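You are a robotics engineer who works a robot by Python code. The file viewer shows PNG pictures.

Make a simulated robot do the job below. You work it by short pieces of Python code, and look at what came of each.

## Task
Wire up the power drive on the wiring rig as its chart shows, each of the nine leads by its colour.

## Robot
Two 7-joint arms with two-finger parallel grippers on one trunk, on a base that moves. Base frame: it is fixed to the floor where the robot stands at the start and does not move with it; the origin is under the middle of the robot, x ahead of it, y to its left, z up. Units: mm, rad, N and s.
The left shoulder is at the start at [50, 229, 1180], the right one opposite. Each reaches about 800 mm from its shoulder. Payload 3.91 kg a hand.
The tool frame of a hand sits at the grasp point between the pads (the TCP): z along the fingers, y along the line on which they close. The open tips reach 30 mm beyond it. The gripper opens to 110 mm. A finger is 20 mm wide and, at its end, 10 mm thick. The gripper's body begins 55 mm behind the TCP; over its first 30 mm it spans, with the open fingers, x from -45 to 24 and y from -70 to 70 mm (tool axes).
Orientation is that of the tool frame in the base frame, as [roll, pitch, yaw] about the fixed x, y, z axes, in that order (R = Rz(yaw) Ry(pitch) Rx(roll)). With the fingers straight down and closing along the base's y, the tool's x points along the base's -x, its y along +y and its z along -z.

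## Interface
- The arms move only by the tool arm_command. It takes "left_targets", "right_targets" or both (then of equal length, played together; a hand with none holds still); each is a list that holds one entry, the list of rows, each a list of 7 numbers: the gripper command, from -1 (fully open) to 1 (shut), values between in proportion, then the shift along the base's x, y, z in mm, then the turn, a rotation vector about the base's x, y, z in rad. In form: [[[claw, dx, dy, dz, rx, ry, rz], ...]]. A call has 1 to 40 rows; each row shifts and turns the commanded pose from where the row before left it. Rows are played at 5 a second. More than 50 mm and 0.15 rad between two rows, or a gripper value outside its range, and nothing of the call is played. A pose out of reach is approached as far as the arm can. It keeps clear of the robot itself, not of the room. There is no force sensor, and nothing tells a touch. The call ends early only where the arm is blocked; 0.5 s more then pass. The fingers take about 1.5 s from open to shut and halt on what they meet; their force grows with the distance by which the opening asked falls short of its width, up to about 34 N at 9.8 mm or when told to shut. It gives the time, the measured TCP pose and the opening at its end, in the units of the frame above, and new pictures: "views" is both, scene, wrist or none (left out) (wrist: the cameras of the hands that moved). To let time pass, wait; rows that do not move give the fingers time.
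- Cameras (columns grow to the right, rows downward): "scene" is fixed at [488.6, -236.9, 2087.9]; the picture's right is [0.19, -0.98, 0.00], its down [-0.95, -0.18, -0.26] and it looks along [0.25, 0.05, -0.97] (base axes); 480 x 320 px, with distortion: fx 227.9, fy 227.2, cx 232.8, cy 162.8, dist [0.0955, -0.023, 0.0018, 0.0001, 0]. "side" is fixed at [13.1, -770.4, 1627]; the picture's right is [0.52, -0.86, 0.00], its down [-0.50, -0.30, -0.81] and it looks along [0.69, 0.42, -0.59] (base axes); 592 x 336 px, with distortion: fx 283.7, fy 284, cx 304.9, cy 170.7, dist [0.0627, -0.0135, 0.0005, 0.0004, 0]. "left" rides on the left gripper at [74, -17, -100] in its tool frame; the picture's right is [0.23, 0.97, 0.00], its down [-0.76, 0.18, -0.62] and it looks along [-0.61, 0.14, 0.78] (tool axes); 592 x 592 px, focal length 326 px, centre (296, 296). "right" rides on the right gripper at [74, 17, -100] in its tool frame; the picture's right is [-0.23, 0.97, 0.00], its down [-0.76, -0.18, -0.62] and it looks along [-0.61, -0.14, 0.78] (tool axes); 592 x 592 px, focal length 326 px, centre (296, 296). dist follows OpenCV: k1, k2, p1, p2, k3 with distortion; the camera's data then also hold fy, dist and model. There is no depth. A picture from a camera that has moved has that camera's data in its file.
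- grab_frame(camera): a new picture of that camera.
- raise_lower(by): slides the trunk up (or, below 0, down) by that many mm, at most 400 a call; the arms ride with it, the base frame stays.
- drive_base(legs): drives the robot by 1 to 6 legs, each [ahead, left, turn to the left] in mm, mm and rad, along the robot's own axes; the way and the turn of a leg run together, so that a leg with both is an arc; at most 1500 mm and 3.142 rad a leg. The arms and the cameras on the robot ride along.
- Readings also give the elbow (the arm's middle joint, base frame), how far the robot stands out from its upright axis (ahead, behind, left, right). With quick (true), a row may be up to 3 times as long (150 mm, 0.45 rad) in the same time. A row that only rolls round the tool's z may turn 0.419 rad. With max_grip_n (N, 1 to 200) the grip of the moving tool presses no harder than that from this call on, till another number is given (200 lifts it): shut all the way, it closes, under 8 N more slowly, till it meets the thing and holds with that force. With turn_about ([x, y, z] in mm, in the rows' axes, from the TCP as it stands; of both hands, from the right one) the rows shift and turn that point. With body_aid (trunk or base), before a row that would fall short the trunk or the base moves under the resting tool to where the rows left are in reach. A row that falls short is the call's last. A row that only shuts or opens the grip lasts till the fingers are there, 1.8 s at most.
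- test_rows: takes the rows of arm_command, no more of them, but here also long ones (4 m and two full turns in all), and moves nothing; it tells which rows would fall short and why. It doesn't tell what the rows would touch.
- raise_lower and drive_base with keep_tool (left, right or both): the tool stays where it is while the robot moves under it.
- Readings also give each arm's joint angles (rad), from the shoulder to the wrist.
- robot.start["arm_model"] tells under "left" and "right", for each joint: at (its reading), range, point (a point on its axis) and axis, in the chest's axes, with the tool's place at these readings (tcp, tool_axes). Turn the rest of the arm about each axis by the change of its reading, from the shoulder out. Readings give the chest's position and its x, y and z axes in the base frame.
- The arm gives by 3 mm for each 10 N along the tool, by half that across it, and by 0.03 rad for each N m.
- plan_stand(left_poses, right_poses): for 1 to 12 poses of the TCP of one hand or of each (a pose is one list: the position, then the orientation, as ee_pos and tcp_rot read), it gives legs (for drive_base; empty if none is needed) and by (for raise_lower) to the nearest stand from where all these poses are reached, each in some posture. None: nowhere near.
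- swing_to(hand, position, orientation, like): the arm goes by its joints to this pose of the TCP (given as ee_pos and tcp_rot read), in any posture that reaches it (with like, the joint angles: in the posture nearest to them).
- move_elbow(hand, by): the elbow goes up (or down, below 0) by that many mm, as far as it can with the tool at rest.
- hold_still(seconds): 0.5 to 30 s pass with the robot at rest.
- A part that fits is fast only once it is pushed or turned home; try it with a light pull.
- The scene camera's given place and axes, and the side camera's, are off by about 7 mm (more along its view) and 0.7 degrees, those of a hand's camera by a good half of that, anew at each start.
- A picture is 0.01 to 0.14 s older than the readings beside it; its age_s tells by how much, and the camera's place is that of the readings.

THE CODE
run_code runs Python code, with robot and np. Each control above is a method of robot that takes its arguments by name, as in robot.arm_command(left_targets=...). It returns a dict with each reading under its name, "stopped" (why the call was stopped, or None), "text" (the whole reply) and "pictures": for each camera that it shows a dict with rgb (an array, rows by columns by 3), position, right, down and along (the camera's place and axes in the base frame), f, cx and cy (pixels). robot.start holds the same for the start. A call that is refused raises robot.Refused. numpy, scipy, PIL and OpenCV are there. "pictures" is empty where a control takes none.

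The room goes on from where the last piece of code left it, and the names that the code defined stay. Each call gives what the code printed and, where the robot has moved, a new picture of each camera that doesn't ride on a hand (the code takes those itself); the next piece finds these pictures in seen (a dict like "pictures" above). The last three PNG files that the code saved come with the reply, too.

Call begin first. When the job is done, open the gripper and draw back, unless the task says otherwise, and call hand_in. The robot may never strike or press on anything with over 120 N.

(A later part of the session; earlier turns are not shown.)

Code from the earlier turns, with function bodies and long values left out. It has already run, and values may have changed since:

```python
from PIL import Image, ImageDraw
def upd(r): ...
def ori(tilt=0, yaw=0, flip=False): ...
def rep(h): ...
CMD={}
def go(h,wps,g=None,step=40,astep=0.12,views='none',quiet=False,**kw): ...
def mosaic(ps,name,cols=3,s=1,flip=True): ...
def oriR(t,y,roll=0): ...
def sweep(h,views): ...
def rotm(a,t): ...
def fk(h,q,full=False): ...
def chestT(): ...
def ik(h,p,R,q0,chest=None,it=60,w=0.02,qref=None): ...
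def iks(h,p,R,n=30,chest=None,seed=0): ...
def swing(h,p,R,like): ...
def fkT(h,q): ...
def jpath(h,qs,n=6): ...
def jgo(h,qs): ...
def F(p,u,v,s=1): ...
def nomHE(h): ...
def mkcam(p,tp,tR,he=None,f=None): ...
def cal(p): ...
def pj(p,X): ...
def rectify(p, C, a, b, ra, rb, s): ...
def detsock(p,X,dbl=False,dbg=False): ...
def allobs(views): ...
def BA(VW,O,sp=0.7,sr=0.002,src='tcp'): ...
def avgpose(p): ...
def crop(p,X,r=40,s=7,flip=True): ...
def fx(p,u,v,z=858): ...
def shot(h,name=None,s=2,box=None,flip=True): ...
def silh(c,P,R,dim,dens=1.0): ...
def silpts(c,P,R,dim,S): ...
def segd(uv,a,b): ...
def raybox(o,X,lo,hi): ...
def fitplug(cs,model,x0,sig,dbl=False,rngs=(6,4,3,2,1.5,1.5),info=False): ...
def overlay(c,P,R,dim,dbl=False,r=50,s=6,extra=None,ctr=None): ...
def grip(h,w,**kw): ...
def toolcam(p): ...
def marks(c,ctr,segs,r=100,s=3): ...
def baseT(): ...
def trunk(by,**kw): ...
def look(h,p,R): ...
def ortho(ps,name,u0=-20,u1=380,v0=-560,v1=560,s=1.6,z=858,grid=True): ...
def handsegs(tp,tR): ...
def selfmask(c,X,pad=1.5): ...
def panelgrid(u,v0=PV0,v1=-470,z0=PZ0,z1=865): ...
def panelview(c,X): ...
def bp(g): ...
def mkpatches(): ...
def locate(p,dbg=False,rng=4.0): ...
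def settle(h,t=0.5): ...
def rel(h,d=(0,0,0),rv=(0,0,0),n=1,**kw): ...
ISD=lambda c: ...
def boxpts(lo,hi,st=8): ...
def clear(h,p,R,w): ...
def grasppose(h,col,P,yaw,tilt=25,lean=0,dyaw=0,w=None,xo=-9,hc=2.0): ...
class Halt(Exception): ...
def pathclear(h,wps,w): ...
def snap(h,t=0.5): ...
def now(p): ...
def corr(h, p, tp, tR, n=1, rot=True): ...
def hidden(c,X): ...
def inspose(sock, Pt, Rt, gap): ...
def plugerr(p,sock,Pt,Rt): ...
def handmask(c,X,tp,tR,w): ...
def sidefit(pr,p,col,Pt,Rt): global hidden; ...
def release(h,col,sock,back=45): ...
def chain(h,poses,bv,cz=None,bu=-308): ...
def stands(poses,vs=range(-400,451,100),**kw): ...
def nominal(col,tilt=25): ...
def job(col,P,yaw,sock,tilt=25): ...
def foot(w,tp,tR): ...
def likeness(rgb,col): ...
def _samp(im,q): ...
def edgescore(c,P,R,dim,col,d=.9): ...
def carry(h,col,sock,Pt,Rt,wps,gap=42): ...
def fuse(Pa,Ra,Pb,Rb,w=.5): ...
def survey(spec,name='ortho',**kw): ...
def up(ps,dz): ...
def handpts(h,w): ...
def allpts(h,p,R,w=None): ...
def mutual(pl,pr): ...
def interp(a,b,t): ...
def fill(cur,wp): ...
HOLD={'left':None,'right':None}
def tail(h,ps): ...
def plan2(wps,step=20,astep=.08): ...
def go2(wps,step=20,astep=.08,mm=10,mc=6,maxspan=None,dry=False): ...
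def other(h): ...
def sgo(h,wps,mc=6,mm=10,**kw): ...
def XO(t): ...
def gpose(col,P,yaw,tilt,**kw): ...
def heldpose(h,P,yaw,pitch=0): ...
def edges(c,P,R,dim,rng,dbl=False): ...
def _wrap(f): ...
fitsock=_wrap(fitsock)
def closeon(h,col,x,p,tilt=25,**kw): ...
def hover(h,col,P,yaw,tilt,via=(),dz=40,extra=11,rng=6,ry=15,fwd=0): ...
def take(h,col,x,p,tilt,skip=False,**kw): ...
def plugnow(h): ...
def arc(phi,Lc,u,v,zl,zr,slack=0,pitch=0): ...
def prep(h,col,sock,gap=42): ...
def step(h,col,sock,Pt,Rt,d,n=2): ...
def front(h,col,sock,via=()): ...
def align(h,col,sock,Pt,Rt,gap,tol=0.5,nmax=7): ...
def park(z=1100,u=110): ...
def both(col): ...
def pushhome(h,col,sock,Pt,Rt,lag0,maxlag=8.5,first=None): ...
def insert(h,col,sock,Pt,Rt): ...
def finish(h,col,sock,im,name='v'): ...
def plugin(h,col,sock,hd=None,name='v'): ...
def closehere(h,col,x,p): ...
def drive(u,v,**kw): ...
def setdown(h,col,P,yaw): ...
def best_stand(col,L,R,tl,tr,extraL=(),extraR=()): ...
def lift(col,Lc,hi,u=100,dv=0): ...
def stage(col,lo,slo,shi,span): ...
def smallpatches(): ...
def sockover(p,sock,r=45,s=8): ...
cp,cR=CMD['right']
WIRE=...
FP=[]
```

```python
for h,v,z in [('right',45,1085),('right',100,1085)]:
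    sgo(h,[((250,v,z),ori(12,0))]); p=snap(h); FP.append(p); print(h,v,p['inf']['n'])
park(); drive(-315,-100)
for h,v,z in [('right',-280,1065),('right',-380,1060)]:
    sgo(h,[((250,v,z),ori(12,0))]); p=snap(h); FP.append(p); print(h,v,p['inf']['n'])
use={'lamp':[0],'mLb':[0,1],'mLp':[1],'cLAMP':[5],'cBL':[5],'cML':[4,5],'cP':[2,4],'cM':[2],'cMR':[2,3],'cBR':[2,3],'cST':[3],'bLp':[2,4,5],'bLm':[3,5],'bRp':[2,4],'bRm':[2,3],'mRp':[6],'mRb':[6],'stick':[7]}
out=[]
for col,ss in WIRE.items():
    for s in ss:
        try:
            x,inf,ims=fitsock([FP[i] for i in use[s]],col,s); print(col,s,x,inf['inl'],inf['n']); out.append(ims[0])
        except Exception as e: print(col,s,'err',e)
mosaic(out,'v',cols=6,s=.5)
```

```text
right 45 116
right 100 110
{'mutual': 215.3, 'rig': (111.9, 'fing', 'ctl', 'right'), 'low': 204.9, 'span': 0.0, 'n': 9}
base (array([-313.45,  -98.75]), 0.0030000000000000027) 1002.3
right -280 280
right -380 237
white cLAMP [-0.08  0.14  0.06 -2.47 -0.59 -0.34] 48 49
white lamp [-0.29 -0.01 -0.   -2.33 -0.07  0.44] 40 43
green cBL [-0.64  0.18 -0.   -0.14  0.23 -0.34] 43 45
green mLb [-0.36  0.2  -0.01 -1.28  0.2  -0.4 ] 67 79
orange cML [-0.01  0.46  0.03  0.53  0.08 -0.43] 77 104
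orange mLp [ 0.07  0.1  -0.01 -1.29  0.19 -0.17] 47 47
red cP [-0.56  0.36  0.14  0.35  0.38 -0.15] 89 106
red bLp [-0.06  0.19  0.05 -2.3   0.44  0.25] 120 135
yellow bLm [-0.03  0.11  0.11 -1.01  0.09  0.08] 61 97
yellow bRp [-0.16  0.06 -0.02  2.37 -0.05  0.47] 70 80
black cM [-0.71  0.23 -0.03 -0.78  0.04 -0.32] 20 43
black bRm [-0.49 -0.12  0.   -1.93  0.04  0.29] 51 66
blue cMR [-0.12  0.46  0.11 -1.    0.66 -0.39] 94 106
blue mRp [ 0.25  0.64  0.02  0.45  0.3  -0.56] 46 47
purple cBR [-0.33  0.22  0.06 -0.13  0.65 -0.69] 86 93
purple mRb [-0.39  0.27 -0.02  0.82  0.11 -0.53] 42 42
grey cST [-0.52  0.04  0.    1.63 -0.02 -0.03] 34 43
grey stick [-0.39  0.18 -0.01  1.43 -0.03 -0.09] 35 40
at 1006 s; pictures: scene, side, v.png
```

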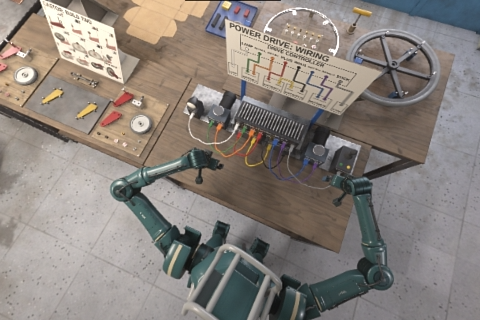

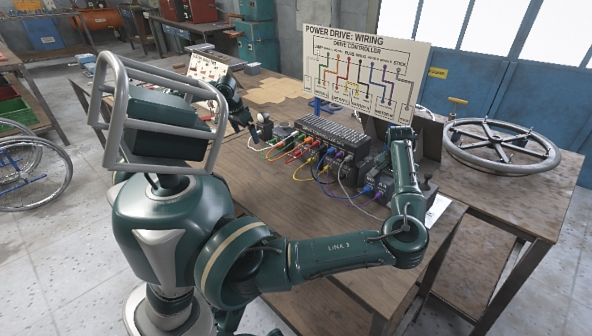

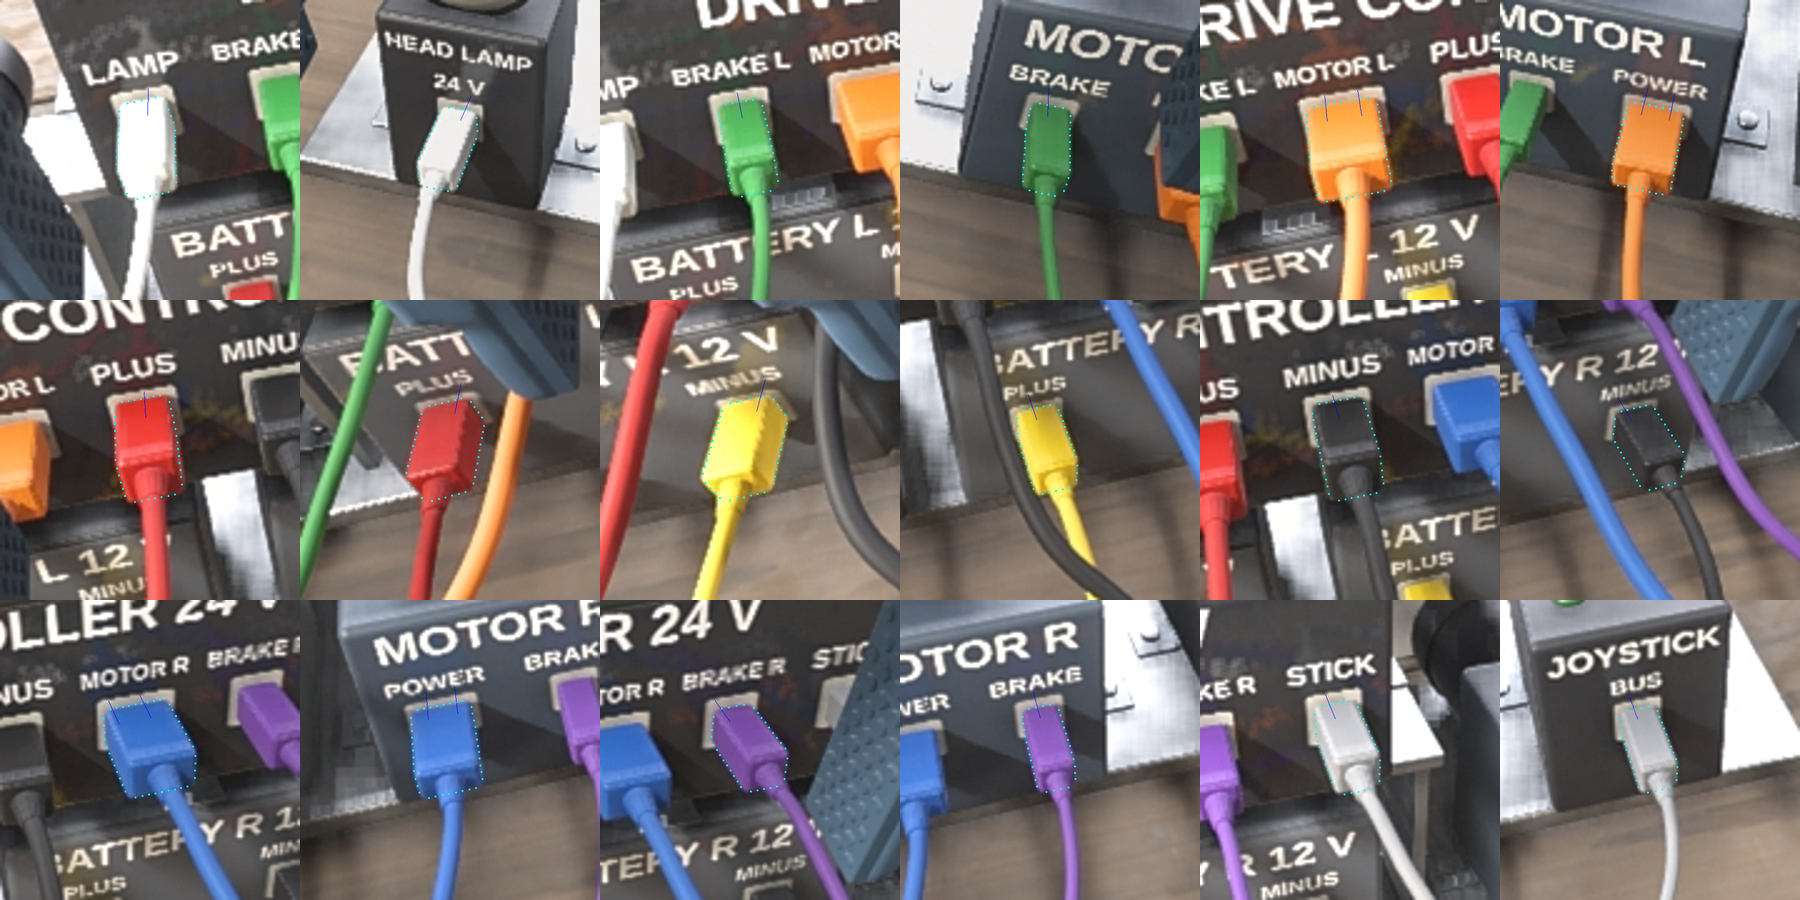

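```python
park(); drive(-560,-20)
upd(robot.hold_still(seconds=3))
r=robot.grab_frame(camera='side'); a=r['pictures']['side']['rgb']
r=robot.grab_frame(camera='scene'); b=r['pictures']['scene']['rgb']
Image.fromarray(a[15:245,235:455]).resize((1100,1150),Image.BICUBIC).save('v0.png')
Image.fromarray(b[10:210,170:390]).resize((1100,1000),Image.BICUBIC).save('v.png')
rep('left'); rep('right')
```

```text
{'mutual': 433.9, 'rig': (147.1, 'fing', 'mR', 'right'), 'low': 186.2, 'span': 0.0, 'n': 5}
base (array([-559.94,  -16.65]), -0.0010000000000000009) 1009.5
left T [-134.27  268.95 1100.  ] z [ 0.26  0.   -0.97] y [-0.  1.  0.] w 110.2 q [ 2.15  1.12 -1.73  1.99  1.75 -1.64  0.86] elb [-383.  483. 1206.]
right T [-133.69 -311.19 1100.3 ] z [ 0.26 -0.01 -0.97] y [ 0.01  1.   -0.  ] w 109.8 q [ 1.9   1.14 -1.43  1.98  1.68 -1.75  0.86] elb [-371. -520. 1176.]
at 1013 s; pictures: scene, side, v0.png, v.png
```

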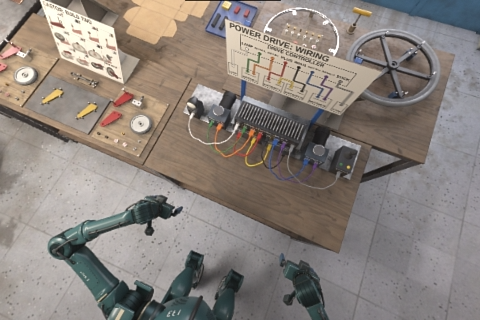

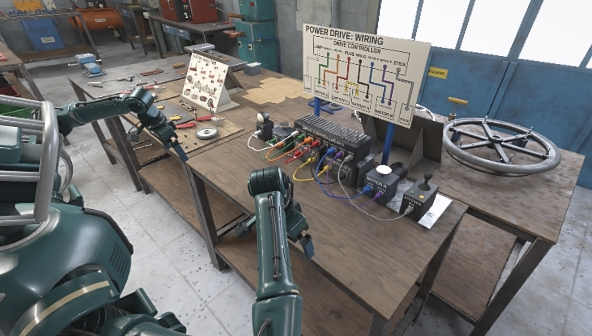

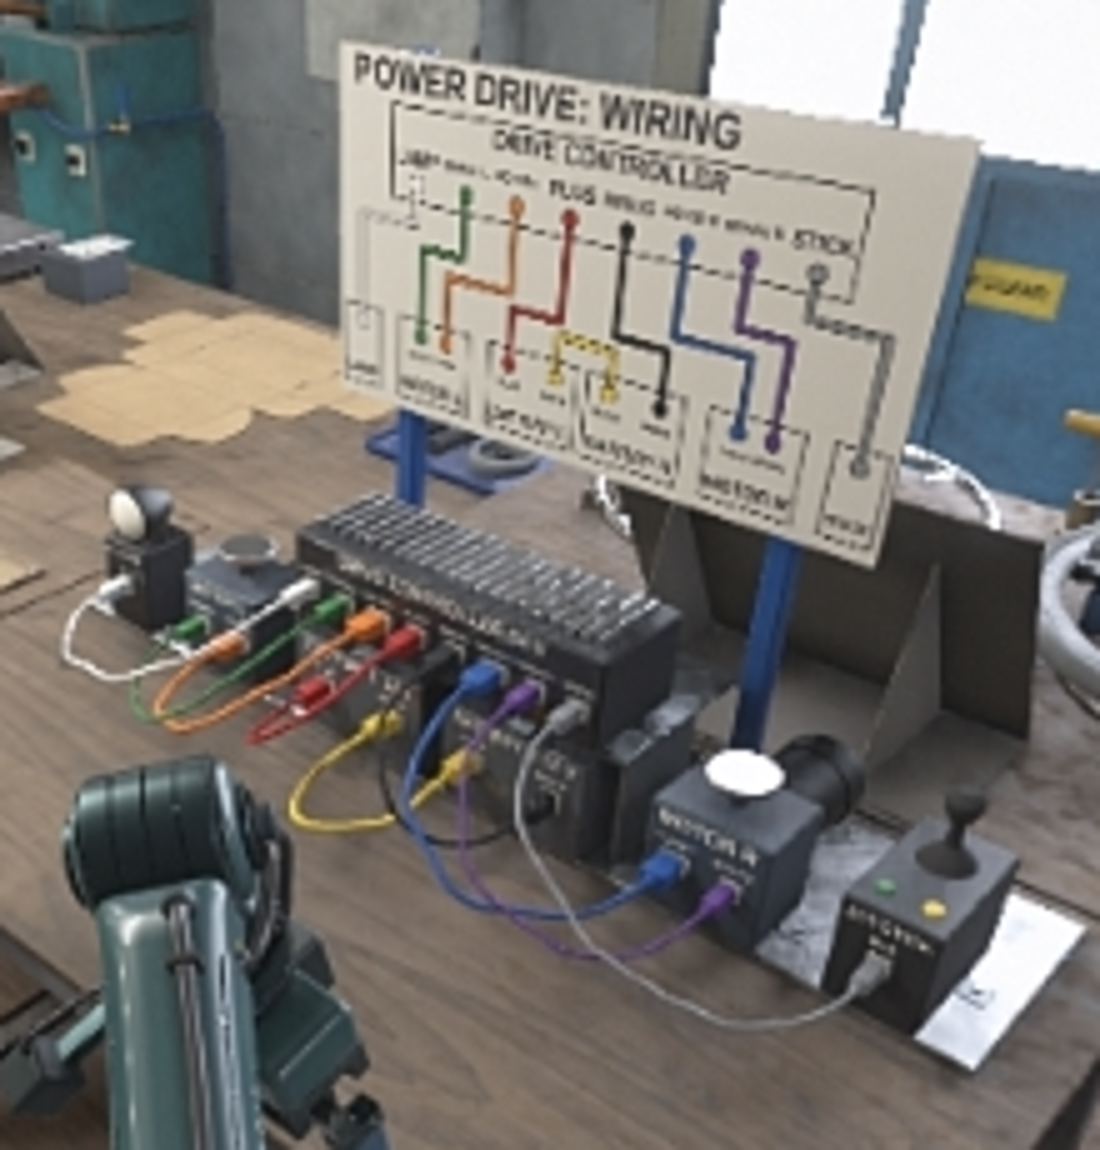

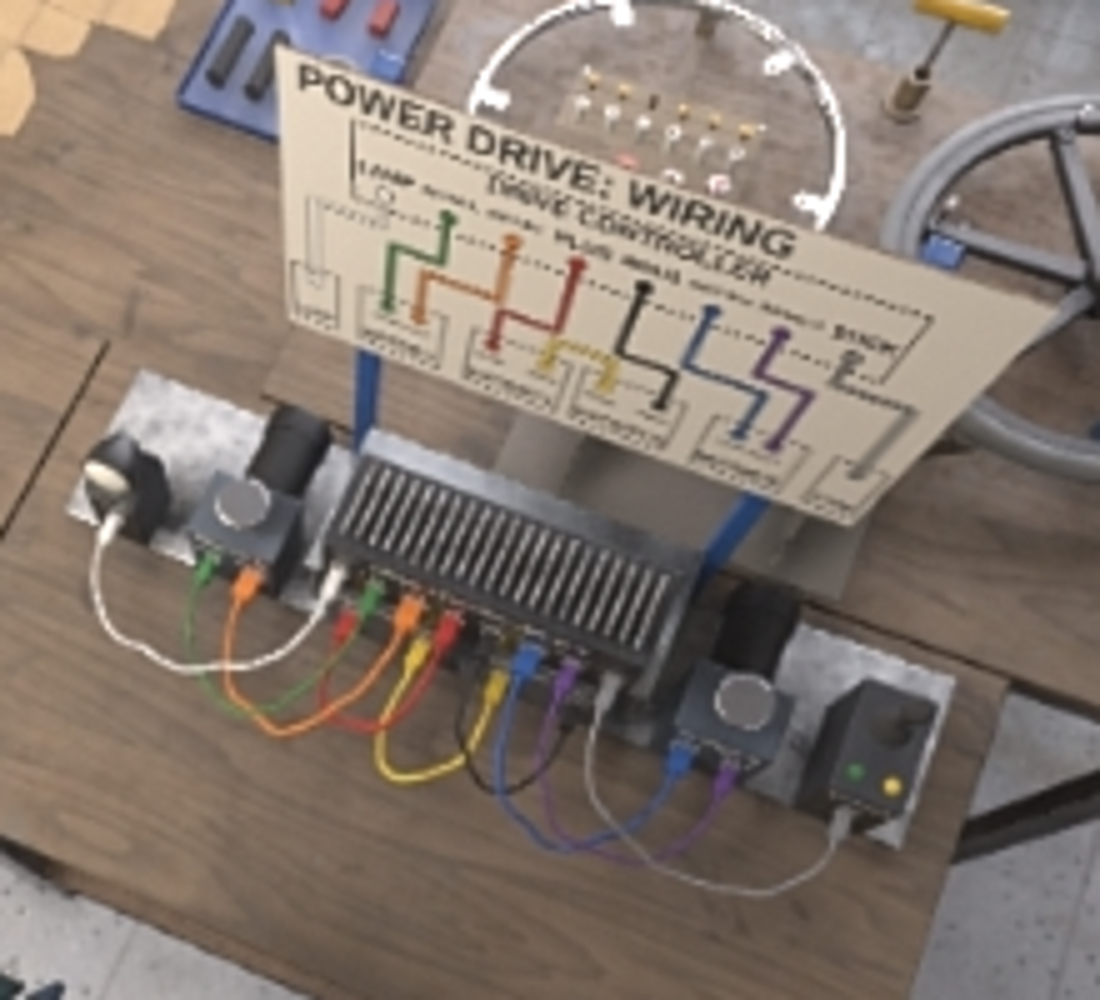

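Request:
hand_in()

```text
Handed in.
```

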